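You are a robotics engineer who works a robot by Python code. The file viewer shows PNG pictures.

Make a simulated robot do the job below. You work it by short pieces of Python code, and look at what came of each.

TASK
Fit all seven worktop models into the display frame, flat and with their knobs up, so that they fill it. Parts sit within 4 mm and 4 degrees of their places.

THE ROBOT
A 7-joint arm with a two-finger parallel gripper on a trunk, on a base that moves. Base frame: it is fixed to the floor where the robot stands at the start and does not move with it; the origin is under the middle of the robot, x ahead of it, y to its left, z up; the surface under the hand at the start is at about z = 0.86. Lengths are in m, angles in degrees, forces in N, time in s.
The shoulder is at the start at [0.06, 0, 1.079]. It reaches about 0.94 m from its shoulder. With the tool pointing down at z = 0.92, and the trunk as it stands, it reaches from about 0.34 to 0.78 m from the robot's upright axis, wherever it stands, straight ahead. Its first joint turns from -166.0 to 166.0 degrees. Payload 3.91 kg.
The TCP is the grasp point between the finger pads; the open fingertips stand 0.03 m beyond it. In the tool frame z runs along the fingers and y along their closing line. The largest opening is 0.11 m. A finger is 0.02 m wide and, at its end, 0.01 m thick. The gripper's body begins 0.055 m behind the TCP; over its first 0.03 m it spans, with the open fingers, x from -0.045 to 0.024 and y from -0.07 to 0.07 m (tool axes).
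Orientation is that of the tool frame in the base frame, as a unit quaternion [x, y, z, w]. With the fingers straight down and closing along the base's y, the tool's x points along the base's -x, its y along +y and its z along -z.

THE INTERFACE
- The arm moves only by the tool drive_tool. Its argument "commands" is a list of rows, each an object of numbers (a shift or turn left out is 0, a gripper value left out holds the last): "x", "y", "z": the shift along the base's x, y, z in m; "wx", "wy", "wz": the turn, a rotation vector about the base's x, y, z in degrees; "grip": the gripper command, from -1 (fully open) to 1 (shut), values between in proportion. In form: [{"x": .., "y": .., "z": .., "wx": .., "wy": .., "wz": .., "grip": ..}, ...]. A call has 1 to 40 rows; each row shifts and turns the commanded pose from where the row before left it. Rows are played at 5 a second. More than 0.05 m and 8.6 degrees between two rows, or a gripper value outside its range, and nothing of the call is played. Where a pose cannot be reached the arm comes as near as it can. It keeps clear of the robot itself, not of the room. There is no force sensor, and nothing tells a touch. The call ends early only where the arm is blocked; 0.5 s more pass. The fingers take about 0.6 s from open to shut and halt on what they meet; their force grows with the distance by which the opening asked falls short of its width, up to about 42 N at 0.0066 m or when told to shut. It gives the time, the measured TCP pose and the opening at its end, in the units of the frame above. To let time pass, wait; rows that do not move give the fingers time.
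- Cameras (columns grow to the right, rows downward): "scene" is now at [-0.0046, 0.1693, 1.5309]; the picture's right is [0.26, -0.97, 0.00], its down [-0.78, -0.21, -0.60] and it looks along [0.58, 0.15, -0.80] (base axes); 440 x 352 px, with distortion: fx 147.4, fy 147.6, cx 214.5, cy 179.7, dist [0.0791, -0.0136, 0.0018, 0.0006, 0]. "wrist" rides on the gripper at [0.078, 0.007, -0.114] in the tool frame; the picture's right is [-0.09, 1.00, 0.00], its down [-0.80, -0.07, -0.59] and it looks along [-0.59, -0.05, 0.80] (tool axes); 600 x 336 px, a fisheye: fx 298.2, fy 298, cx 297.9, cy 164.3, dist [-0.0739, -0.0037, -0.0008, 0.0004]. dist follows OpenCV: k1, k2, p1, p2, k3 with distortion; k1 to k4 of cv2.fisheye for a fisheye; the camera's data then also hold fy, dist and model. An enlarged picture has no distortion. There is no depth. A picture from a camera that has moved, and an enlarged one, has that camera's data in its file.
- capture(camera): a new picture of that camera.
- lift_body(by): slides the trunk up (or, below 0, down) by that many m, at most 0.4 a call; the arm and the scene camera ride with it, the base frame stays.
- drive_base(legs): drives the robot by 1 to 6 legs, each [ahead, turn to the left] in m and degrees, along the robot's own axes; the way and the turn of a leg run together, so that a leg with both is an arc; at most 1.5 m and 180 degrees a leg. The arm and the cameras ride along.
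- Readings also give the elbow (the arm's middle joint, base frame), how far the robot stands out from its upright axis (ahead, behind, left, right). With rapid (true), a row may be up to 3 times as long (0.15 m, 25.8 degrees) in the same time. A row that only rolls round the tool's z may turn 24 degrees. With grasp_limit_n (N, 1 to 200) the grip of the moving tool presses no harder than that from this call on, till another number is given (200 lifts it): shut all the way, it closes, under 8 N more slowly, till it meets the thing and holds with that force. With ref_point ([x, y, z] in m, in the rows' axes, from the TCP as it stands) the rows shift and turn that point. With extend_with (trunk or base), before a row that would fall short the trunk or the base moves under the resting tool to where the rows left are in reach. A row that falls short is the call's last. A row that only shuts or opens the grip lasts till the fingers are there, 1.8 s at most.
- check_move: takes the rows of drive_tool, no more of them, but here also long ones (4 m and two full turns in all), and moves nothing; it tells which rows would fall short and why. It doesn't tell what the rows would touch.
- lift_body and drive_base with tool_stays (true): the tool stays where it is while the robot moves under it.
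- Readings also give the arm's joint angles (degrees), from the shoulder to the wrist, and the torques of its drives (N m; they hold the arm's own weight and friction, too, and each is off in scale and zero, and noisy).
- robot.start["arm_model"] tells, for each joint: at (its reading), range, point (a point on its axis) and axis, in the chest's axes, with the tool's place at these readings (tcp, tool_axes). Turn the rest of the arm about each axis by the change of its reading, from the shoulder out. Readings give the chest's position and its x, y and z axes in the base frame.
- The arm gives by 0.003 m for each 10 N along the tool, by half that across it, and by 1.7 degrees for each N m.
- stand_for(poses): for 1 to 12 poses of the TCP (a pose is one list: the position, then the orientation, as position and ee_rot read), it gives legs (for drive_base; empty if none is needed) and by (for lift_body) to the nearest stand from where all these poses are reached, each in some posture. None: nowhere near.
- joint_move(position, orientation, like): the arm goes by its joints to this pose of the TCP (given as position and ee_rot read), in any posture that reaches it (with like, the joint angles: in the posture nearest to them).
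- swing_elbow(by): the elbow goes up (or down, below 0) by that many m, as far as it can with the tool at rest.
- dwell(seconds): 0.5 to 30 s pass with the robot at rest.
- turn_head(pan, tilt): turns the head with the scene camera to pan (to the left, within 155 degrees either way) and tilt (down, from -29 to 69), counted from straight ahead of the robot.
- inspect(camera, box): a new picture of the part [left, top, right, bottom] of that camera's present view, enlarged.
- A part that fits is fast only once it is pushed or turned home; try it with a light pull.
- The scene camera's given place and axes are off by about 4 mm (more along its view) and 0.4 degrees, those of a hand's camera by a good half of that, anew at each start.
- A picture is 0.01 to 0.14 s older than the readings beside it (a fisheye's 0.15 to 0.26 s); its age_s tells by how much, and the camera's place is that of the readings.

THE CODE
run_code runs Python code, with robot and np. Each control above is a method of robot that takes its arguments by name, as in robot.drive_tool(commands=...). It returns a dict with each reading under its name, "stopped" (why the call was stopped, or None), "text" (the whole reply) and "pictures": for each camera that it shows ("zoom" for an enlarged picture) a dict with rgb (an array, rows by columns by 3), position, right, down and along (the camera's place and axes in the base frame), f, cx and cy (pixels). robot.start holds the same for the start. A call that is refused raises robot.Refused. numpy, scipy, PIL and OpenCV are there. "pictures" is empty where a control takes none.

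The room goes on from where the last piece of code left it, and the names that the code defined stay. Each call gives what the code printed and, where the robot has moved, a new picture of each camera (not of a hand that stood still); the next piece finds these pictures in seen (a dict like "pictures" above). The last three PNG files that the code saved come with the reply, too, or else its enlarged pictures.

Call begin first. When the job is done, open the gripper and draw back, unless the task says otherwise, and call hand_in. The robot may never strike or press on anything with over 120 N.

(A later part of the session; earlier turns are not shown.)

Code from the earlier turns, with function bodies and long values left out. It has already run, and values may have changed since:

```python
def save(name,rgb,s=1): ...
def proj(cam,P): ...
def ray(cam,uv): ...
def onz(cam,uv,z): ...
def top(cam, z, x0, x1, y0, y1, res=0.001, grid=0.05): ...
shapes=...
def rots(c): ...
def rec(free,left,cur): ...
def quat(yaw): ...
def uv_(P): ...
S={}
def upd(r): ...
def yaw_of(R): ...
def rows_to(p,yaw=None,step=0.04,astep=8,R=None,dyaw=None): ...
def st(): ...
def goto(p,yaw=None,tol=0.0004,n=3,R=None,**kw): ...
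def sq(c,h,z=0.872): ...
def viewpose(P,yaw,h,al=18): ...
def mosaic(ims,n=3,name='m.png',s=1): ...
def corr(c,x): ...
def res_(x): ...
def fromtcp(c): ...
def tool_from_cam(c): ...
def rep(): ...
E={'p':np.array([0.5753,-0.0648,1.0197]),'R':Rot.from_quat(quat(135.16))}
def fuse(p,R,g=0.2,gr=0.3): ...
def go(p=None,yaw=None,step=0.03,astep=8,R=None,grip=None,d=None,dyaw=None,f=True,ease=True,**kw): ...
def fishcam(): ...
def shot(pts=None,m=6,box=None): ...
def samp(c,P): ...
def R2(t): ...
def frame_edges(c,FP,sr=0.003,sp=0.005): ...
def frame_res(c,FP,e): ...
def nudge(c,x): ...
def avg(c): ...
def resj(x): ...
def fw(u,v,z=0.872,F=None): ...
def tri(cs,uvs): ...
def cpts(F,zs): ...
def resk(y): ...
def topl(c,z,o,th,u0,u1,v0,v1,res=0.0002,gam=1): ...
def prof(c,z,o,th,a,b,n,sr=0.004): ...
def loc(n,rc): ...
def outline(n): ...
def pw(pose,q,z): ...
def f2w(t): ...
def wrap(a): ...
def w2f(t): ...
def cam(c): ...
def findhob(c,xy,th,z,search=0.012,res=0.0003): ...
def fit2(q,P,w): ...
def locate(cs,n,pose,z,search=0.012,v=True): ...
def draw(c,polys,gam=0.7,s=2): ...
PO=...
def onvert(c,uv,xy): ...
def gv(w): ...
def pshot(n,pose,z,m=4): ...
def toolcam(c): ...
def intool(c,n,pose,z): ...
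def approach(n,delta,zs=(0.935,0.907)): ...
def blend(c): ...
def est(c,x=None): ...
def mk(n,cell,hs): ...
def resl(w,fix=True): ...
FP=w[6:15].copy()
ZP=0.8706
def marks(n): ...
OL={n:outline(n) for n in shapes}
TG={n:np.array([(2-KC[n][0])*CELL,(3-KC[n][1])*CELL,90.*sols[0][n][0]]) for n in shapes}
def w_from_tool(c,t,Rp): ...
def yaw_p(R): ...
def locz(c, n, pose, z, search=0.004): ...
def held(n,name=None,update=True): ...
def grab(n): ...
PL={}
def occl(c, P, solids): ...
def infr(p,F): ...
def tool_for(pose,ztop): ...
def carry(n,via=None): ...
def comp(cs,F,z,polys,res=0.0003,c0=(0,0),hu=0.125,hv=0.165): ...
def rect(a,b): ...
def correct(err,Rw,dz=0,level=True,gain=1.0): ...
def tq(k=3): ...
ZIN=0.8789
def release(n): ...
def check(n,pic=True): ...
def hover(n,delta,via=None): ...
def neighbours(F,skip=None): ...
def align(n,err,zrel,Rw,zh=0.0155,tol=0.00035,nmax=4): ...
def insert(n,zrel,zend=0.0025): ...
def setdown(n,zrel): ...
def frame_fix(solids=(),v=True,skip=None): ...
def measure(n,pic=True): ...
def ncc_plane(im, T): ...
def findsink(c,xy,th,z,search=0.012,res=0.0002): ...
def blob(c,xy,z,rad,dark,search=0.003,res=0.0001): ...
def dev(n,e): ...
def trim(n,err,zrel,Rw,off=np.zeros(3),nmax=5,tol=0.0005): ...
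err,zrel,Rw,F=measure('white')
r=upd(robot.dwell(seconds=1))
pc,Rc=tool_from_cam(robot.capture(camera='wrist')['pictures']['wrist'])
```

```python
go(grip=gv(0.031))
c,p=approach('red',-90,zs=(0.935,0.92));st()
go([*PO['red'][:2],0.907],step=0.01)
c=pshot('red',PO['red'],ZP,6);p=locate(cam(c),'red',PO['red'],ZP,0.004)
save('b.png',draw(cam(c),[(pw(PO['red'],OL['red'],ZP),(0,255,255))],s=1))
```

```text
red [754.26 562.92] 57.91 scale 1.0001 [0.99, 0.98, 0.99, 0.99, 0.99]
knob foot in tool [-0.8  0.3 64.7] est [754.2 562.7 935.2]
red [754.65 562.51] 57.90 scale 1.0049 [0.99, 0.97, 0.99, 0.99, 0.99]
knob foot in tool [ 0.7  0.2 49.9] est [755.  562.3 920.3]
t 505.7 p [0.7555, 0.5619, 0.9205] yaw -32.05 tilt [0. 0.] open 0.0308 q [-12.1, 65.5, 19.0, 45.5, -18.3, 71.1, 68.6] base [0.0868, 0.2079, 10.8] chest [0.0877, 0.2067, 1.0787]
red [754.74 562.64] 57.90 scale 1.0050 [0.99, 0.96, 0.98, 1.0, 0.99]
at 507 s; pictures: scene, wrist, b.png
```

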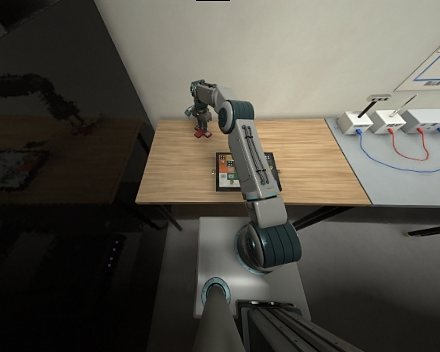

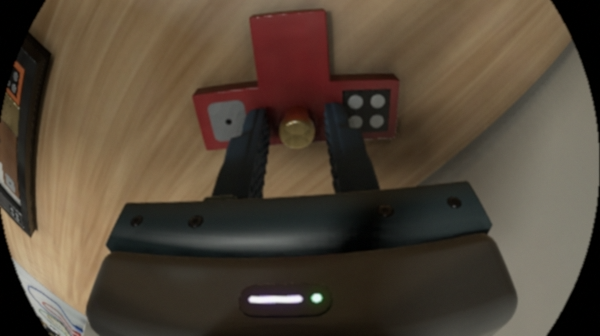

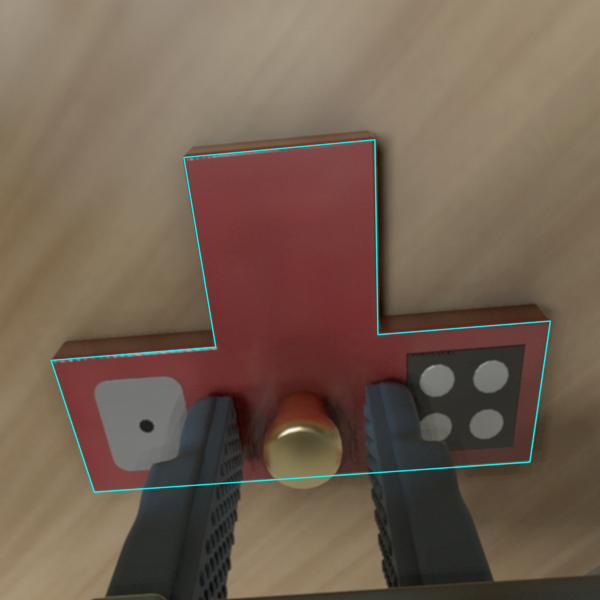

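```python
grab('red');carry('red');err,zrel,Rw,F=measure('red')
off=np.array([0.0002,-0.0003,0])
err,zrel,Rw,d=trim('red',err,zrel,Rw,off,tol=0.00045)
```

```text
red [754.96 562.77] 57.90 scale 0.9999 [0.99, 0.99, 0.99, 1.0, 0.99]
gripped 0.0169 z 0.871 [-0.27 -0.41 34.46] tilt in tool [-0.06 -0.02] [0.22, -25.81, 1.81, -9.28, -0.11, 0.39, 0.25]
[0.69, -27.19, 2.41, -9.6, -0.06, 0.23, 0.21]
red [754.21 562.9 ] 57.75 scale 1.0000 [0.99, 1.0, 0.99, 1.0, 0.99]
 in tool [-0.29 -0.4  34.44] turn 0.02 moved [-0.02  0.   -0.02] open 0.0169
red [560.27 204.46] 10.43 scale 1.0001 [0.99, 0.97, 0.99, 0.99, 0.99]
 in tool [-0.32 -0.34 34.44] turn -0.17 moved [-0.04  0.06 -0.  ] open 0.0169
t 522.1 p [0.5607, 0.2046, 0.9284] yaw -79.13 tilt [0.23 0.1 ] open 0.0169 q [19.2, 25.0, 8.0, 122.5, -6.0, 32.6, 82.9] base [0.0868, 0.2079, 10.8] chest [0.0878, 0.2065, 1.0784]
red [560.36 203.76] 10.48 scale 1.0000 [0.99, 0.98, 0.99, 0.99, 0.99]
 in tool [-0.3  -0.37 34.43] turn 0.08 moved [ 0.02 -0.03 -0.  ] open 0.0169
 frame off [-0.35  0.37] -0.03 deg z -0.03 [('u-o', 82, -0.01), ('u+o', 55, -0.02)]
    [('brown.sink', [-0.15, 0.15]), ('blue.sink', [-0.06, -0.06]), ('blue.hob', [-0.17, -0.32]), ('black.sink', [0.03, 0.03]), ('white.hob', [0.52, 0.16])]
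 ERR u,v mm [ 1.06 -0.73] deg -0.11 | above floor 14.1 mm tilt [-0.09 -0.12] tq [-16.22, -6.76, 0.17]
 worst corner 0.97 mm
red [559.88 203.62] 10.44 scale 1.0000 [0.99, 0.98, 0.99, 0.99, 0.99]
 in tool [-0.34 -0.34 34.44] turn -0.08 moved [-0.03  0.03  0.01] open 0.0169
 frame off [0.02 0.38] 0.02 deg z -0.29 [('u-o', 82, -0.03), ('u+o', 56, 0.04)]
    [('brown.sink', [-0.23, 0.09]), ('blue.sink', [-0.25, -0.09]), ('blue.hob', [-0.18, -0.13]), ('black.sink', [-0.09, -0.01]), ('white.hob', [0.3, 0.18])]
 ERR u,v mm [ 0.12 -0.76] deg -0.20 | above floor 14.6 mm tilt [-0.24 -0.25] tq [-15.49, -6.7, 0.14]
 worst corner 0.66 mm
red [559.14 204.68] 11.28 scale 1.0000 [0.99, 0.98, 0.99, 0.99, 0.99]
 in tool [-0.3  -0.45 34.4 ] turn 0.31 moved [ 0.04 -0.11 -0.04] open 0.0169
 frame off [0.38 0.56] 0.02 deg z -0.19 [('u-o', 83, -0.02), ('u+o', 56, 0.03)]
    [('brown.sink', [-0.19, 0.13]), ('blue.sink', [-0.19, -0.09]), ('blue.hob', [-0.16, -0.19]), ('black.sink', [-0.04, 0.0]), ('white.hob', [0.36, 0.17])]
 ERR u,v mm [-0.79  0.31] deg 0.64 | above floor 14.7 mm tilt [ 0.33 -0.09] tq [-15.5, -6.71, 0.18]
 worst corner 1.65 mm
red [560.05 203.76] 10.72 scale 1.0000 [0.99, 0.98, 0.99, 0.99, 0.99]
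 in tool [-0.33 -0.45 34.4 ] turn -0.02 moved [-0.03  0.01 -0.  ] open 0.0169
 frame off [0.09 0.49] 0.00 deg z 0.22 [('u-o', 83, -0.02), ('u+o', 55, 0.04)]
    [('brown.sink', [-0.19, 0.1]), ('blue.sink', [-0.22, -0.1]), ('blue.hob', [-0.19, -0.16]), ('black.sink', [-0.07, -0.01]), ('white.hob', [0.29, 0.21])]
 ERR u,v mm [ 0.25 -0.74] deg 0.09 | above floor 14.9 mm tilt [ 0.28 -0.09] tq [-15.89, -6.97, 0.15]
 worst corner 0.54 mm
red [560.01 203.79] 10.72 scale 1.0000 [0.99, 0.98, 0.99, 0.99, 0.99]
 in tool [-0.33 -0.45 34.41] turn -0.00 moved [-0.01  0.    0.  ] open 0.0169
 frame off [0.03 0.52] 0.00 deg z 0.31 [('u-o', 83, -0.03), ('u+o', 55, 0.04)]
    [('brown.sink', [-0.19, 0.12]), ('blue.sink', [-0.21, -0.1]), ('blue.hob', [-0.19, -0.16]), ('black.sink', [-0.07, -0.01]), ('white.hob', [0.31, 0.21])]
 ERR u,v mm [ 0.27 -0.75] deg 0.09 | above floor 14.9 mm tilt [ 0.28 -0.08] tq [-16.02, -6.96, 0.2]
 worst corner 0.55 mm
red [559.62 203.72] 10.71 scale 1.0000 [0.99, 0.98, 0.99, 0.99, 0.99]
 in tool [-0.33 -0.46 34.4 ] turn 0.05 moved [-0.   -0.02 -0.01] open 0.0169
 frame off [-0.53  0.51] -0.03 deg z 0.36 [('u-o', 83, -0.0), ('u+o', 56, 0.01)]
    [('brown.sink', [-0.13, 0.07]), ('blue.sink', [-0.11, -0.08]), ('blue.hob', [-0.15, -0.19]), ('black.sink', [-0.01, 0.05]), ('white.hob', [0.42, 0.19])]
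 ERR u,v mm [ 0.48 -0.81] deg 0.12 | above floor 13.9 mm tilt [ 0.38 -0.08] tq [-16.03, -6.86, 0.18]
 worst corner 0.64 mm
at 527 s; pictures: scene, wrist, a.png, b.png
```

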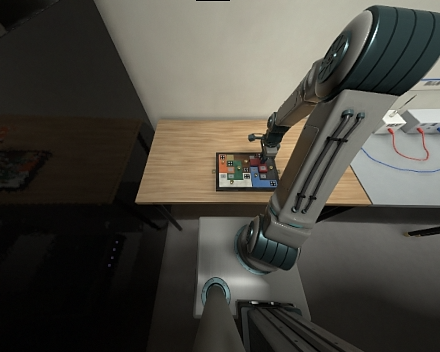

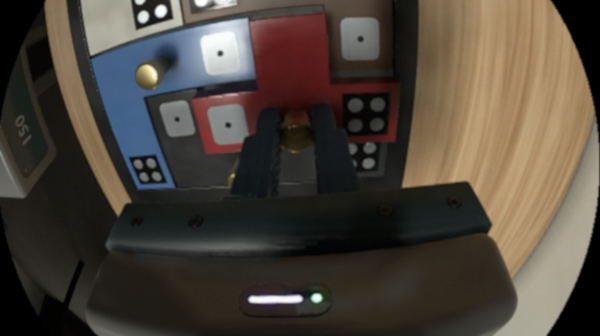

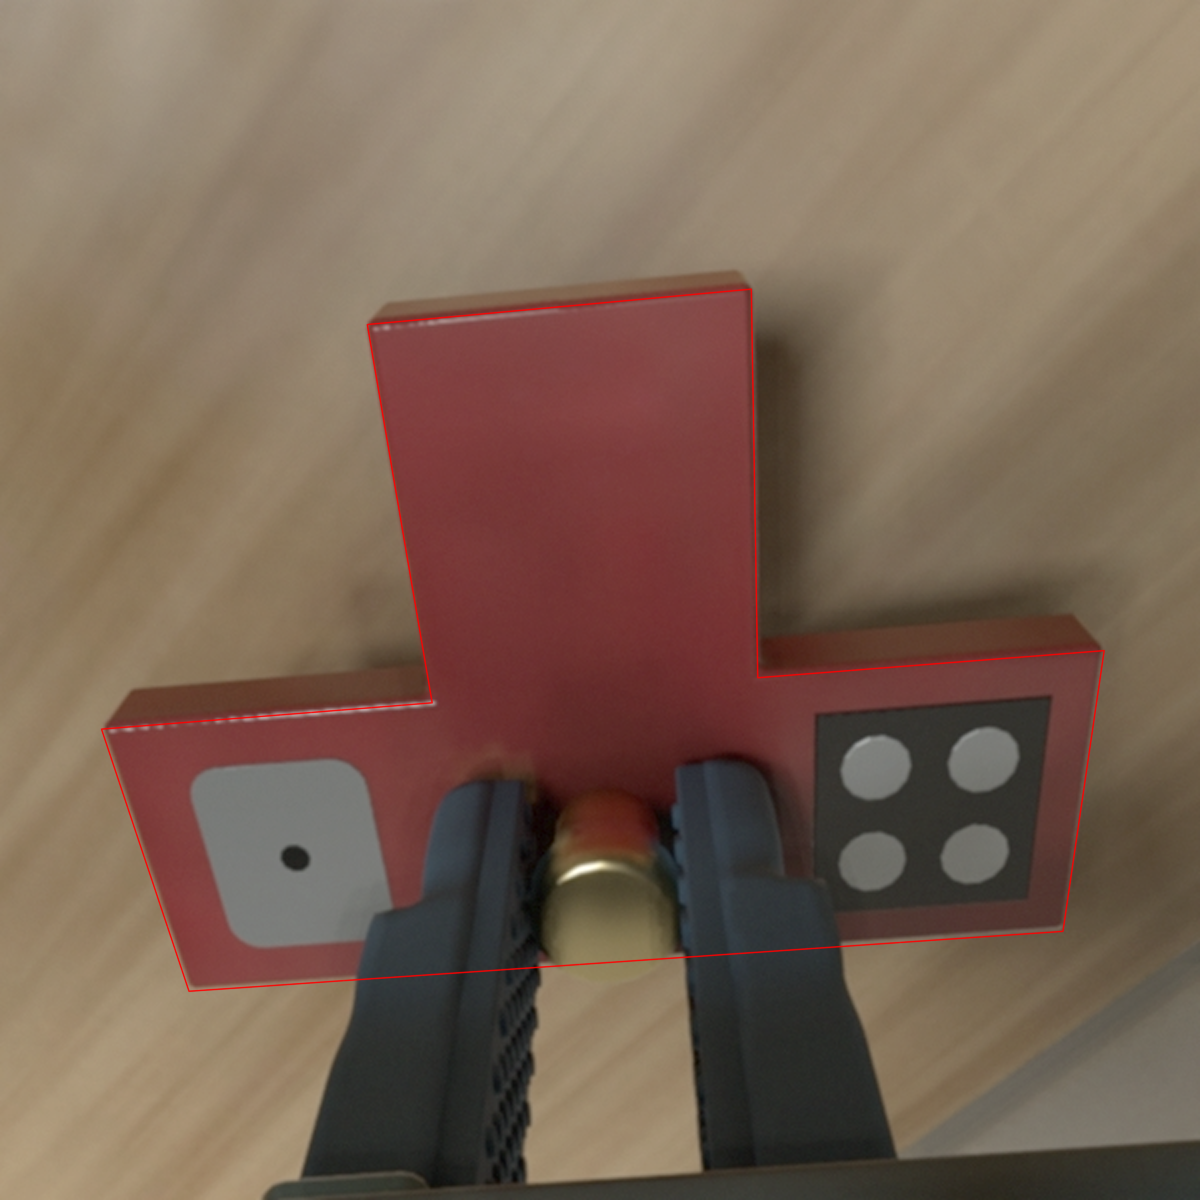

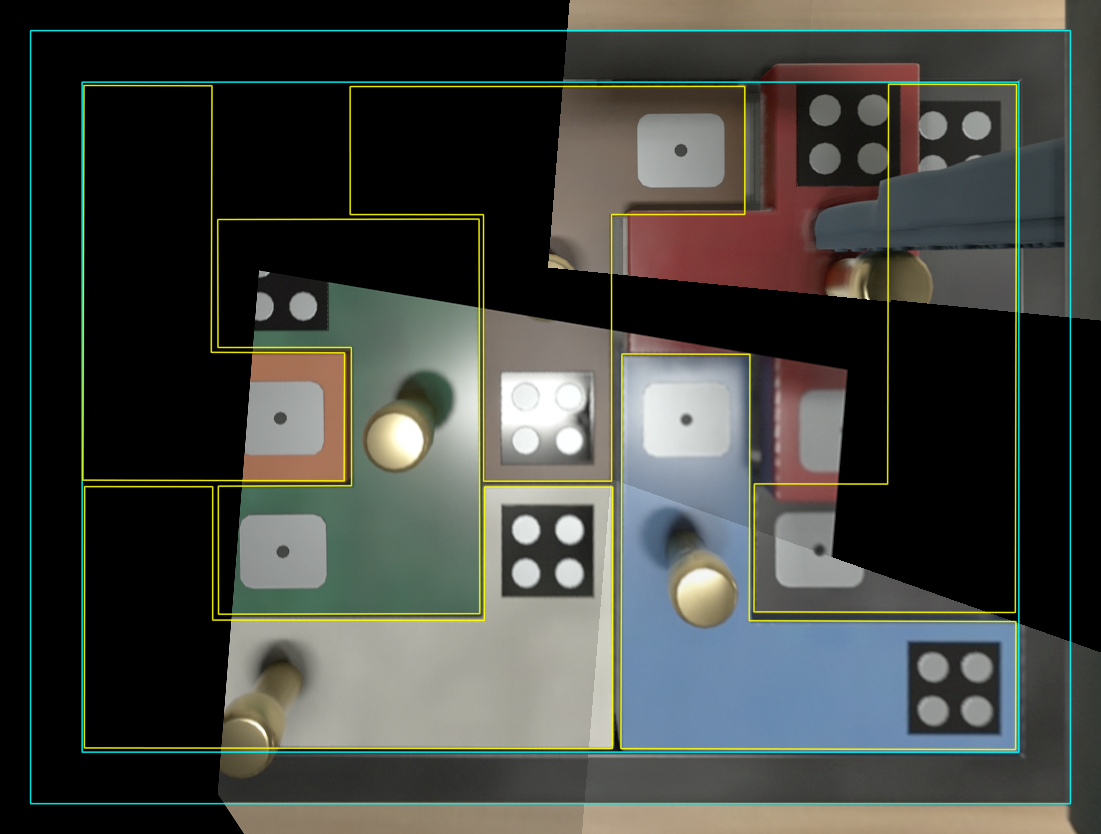

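```python
ok=insert('red',zrel);err,zrel,Rw,F=measure('red')
```

```text
z 13.3 [ 0.39 -0.2  -0.01  0.38  0.02  0.01]
  z 11.3 [-0.01 -0.23  0.29  0.31  0.03  0.05]
  z 9.3 [ 0.04 -0.17 -0.05  0.09 -0.01  0.  ]
  z 7.3 [ 0.15 -0.35  0.01  0.18 -0.02 -0.01]
  z 4.3 [-0.05  0.11  0.08  0.11 -0.03  0.03]
  z 2.5 [ 0.36 -0.16 -0.12  0.56 -0.02  0.12]
red [559.78 203.67] 10.67 scale 1.0000 [0.99, 0.98, 0.99, 0.99, 0.99]
 in tool [-0.38 -0.45 34.4 ] turn -0.04 moved [-0.05  0.01  0.  ] open 0.0169
 frame off [ 0.38 -0.31] -0.01 deg z 0.48 [('u-o', 74, -0.05), ('u+o', 51, 0.03)]
    [('brown.sink', [-0.08, 0.11]), ('brown.hob', [-0.07, -0.11]), ('blue.sink', [-0.13, -0.05]), ('blue.hob', [-0.19, -0.16]), ('black.sink', [-0.02, -0.02]), ('white.hob', [0.44, 0.23])]
 ERR u,v mm [-0.15  0.07] deg 0.06 | above floor 1.8 mm tilt [ 0.32 -0.08] tq [-15.96, -6.54, 0.22]
at 539 s; pictures: scene, wrist, b.png
```

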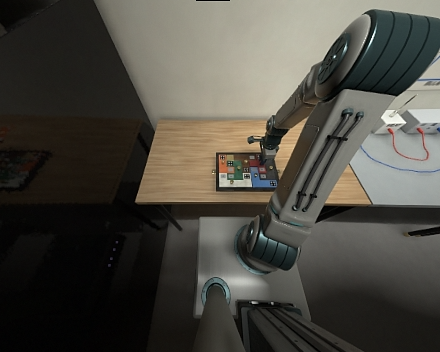

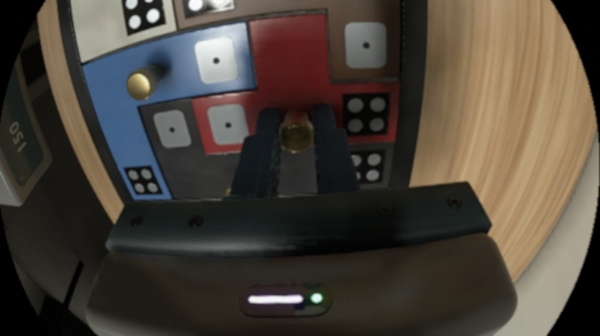

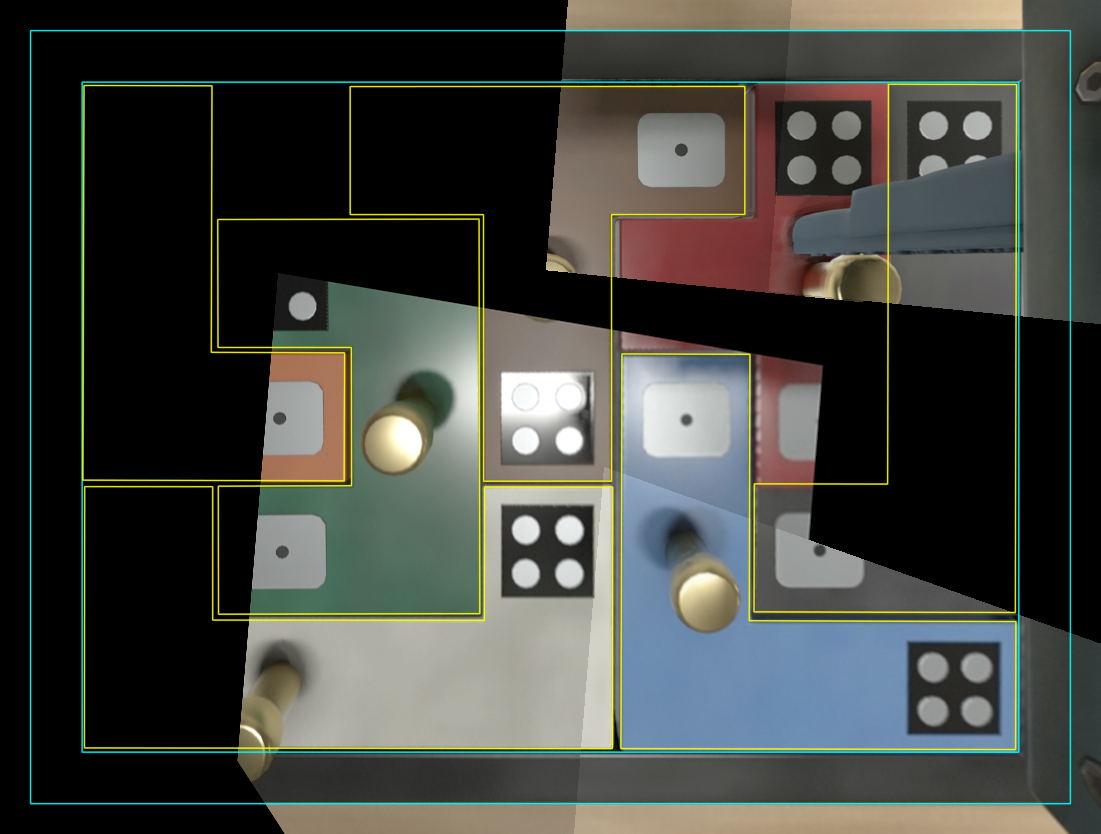

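```python
setdown('red',zrel);release('red')
go(d=[0,0,0.07],step=0.02,grip=-1)
FIN=[]
for yaw,h,al in [(-35,1.08,16),(10,1.08,14),(100,1.09,18),(165,1.09,18)]:
    go(viewpose(FP[:2],yaw,h,al),yaw)
    o={}
    for n in shapes:
        g=f2w(TG[n]);uv=proj(fishcam(),pw(g,marks(n),ZIN))
        if uv[:,1].max()<10: continue
        try: c=pshot(n,g,ZIN,4)
        except robot.Refused: continue
        o[n]=c
    F=frame_fix(v=False)
    for n,c in o.items():
        c['Ep']=E['p'].copy();p=locate(cam(c),n,f2w(TG[n]),ZIN+F[6]-FP[6],0.004,v=False)
        if p is None: print(yaw,n,'-');continue
        P,w_=S['marks'];sc=fit2(marks(n),P[:,:2],w_)[1];e=infr(p,F)-TG[n]
        print(yaw,n,(e[:2]*1000).round(2),'%.2f deg'%wrap(e[2]),'height by scale %+.1f mm'%((cam(c)['position'][2]-ZIN)*(1-1/sc)*1000))
    c=shot([fw(a*0.12,b*0.16,ZIN) for a in(-1,0,1) for b in(-1,0,1)]);FIN.append((cam(c),F))
mosaic([topl(c,ZIN,F[:2],F[2],-0.125,0.125,-0.165,0.165,0.0005,0.75) for c,F in FIN],2)
```

```text
z 1.0 [-0.27 -0.03  0.06  0.14  0.02 -0.09]
  z 0.2 [-0.35  0.83  0.12  0.07 -0.04 -0.08]
 frame off [ 0.06 -0.59] 0.01 deg z 0.39 [('u-o', 90, -0.04), ('u+o', 58, 0.02), ('v-o', 24, 0.23)]
    [('brown.sink', [-0.11, 0.12]), ('blue.sink', [-0.17, -0.05]), ('blue.hob', [-0.18, -0.12]), ('black.sink', [-0.06, -0.03]), ('white.hob', [0.41, 0.19])]
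red [559.89 202.82] 10.23 scale 1.0004 [0.99, 0.93, 0.99, 0.99, 0.99]
 PLACED red [ 0.14 -0.58] -0.39 deg open 0.0335
-35 black [ 0.69 -0.57] -0.15 deg height by scale +0.1 mm
-35 orange [0.11 0.77] 0.01 deg height by scale +0.3 mm
-35 blue [-0.21 -0.68] -0.21 deg height by scale -0.3 mm
-35 brown [0.24 0.65] 0.06 deg height by scale +0.9 mm
-35 green [0.32 0.17] 0.28 deg height by scale -0.0 mm
-35 white -
-35 red [ 0.38 -0.81] -0.50 deg height by scale -0.0 mm
10 black [ 0.69 -0.47] -0.05 deg height by scale +0.1 mm
10 orange -
10 blue [-0.32 -0.7 ] -0.18 deg height by scale -0.6 mm
10 brown [0.18 0.79] 0.11 deg height by scale +0.9 mm
10 green [0.35 0.3 ] 0.34 deg height by scale +0.4 mm
10 white [0.35 0.7 ] -0.05 deg height by scale +0.2 mm
10 red [ 0.35 -0.76] -0.48 deg height by scale +0.1 mm
100 orange [0.12 0.79] -0.02 deg height by scale -0.7 mm
100 blue -
100 brown [0.03 0.84] 0.03 deg height by scale -0.4 mm
100 green [0.19 0.41] 0.20 deg height by scale -0.0 mm
100 white [0.47 0.86] -0.07 deg height by scale +0.2 mm
100 red [ 0.26 -0.56] -0.43 deg height by scale -0.6 mm
165 black -
165 orange [0.09 0.83] -0.11 deg height by scale -0.5 mm
165 blue [-0.39 -0.61] -0.20 deg height by scale +0.4 mm
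165 brown -
165 green [0.19 0.37] 0.14 deg height by scale +0.0 mm
165 white [0.36 0.98] -0.10 deg height by scale +0.2 mm
165 red -
at 562 s; pictures: scene, wrist, b.png, m.png
```

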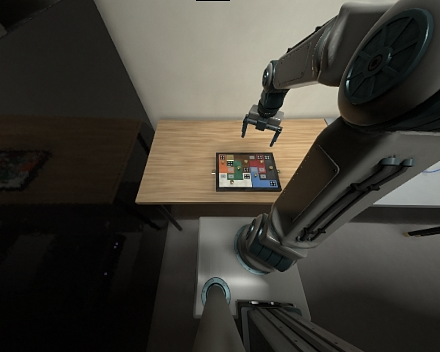

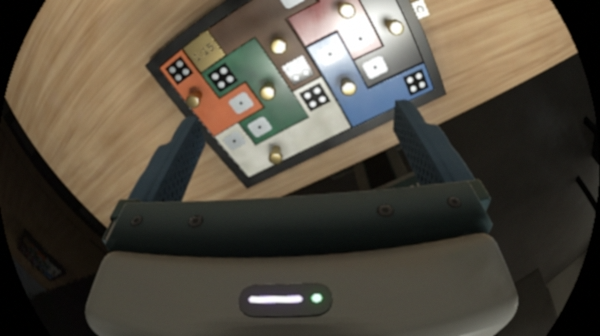

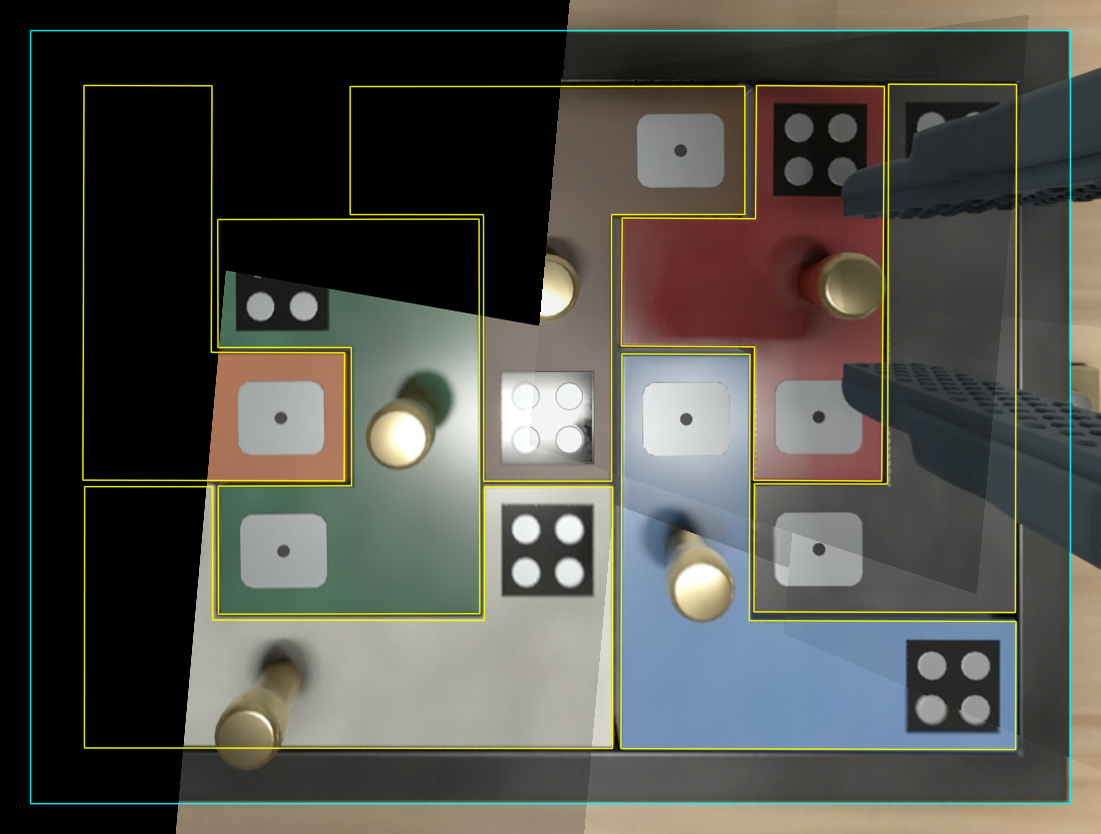

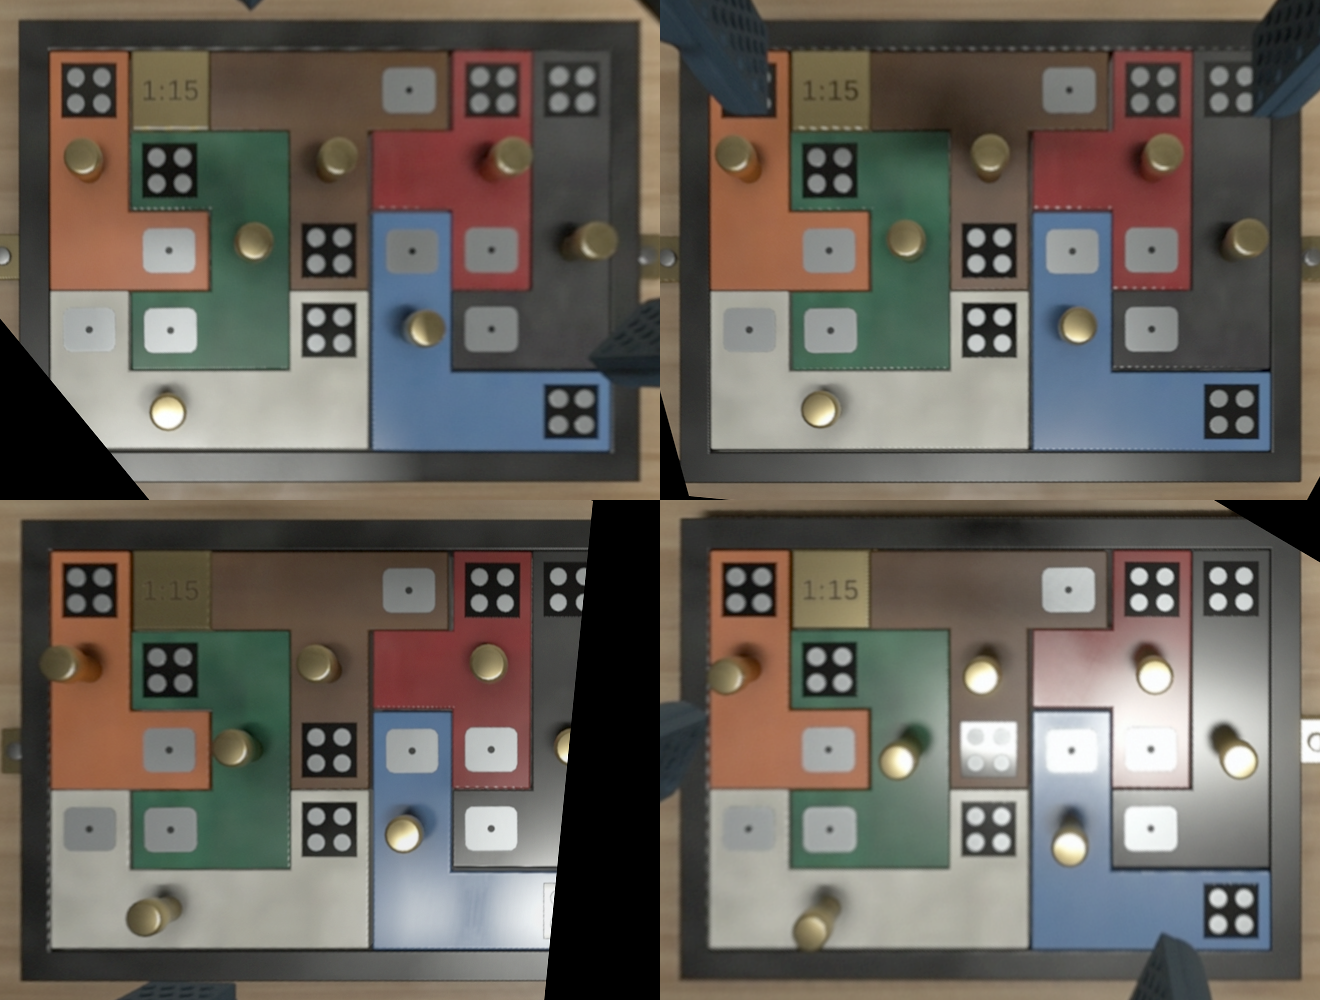

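```python
go([0.56,0.12,1.16],80)
go([0.55,-0.02,1.2],10)
r=upd(robot.dwell(seconds=3));st()
r=robot.inspect(camera='scene',box=[205,140,292,205]);save('a.png',r['pictures']['zoom']['rgb'],2)
```

```text
t 571.9 p [0.5509, -0.0207, 1.2005] yaw 10.10 tilt [ 0.12 -0.1 ] open 0.11 q [39.8, 12.3, -1.2, 90.1, 0.3, 77.5, -40.5] base [0.0868, 0.2079, 10.8] chest [0.0867, 0.2059, 1.0794]
at 572 s; pictures: scene, wrist, a.png
```

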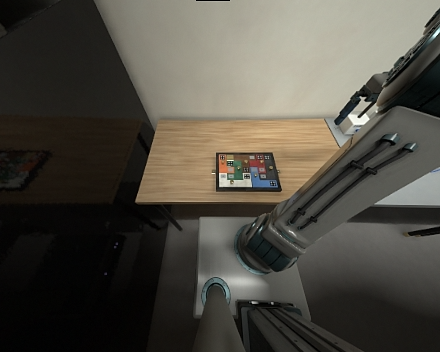

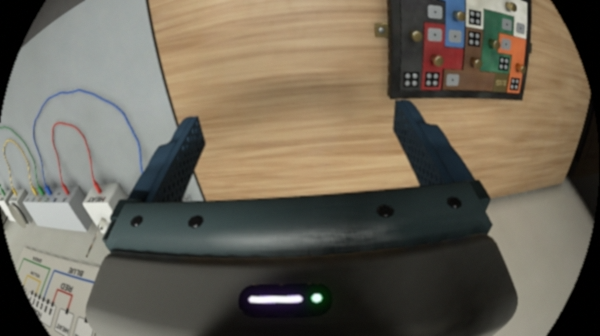

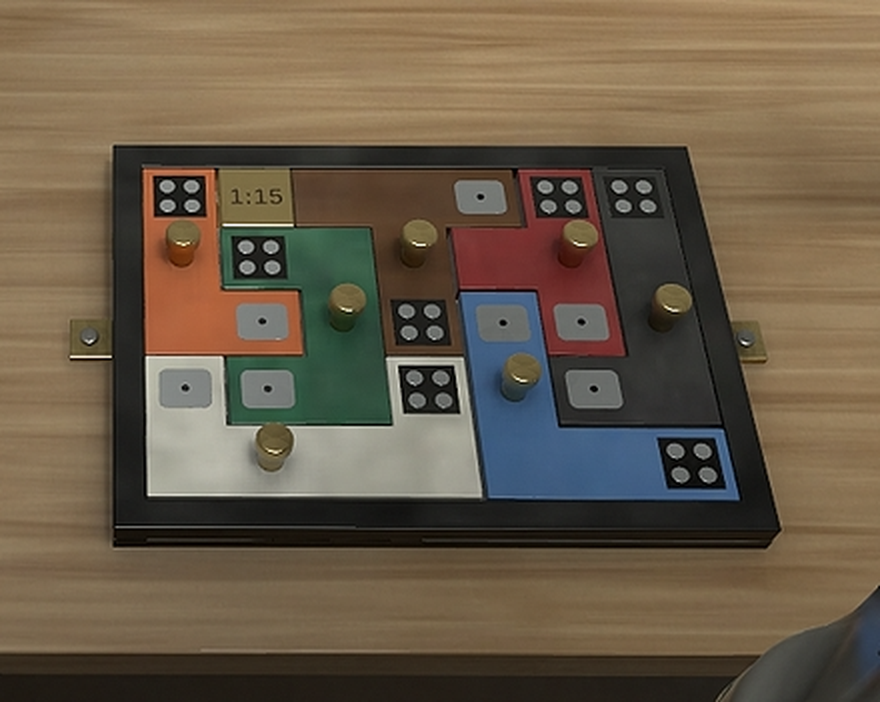

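Request:
hand_in()

```text
Handed in.
```

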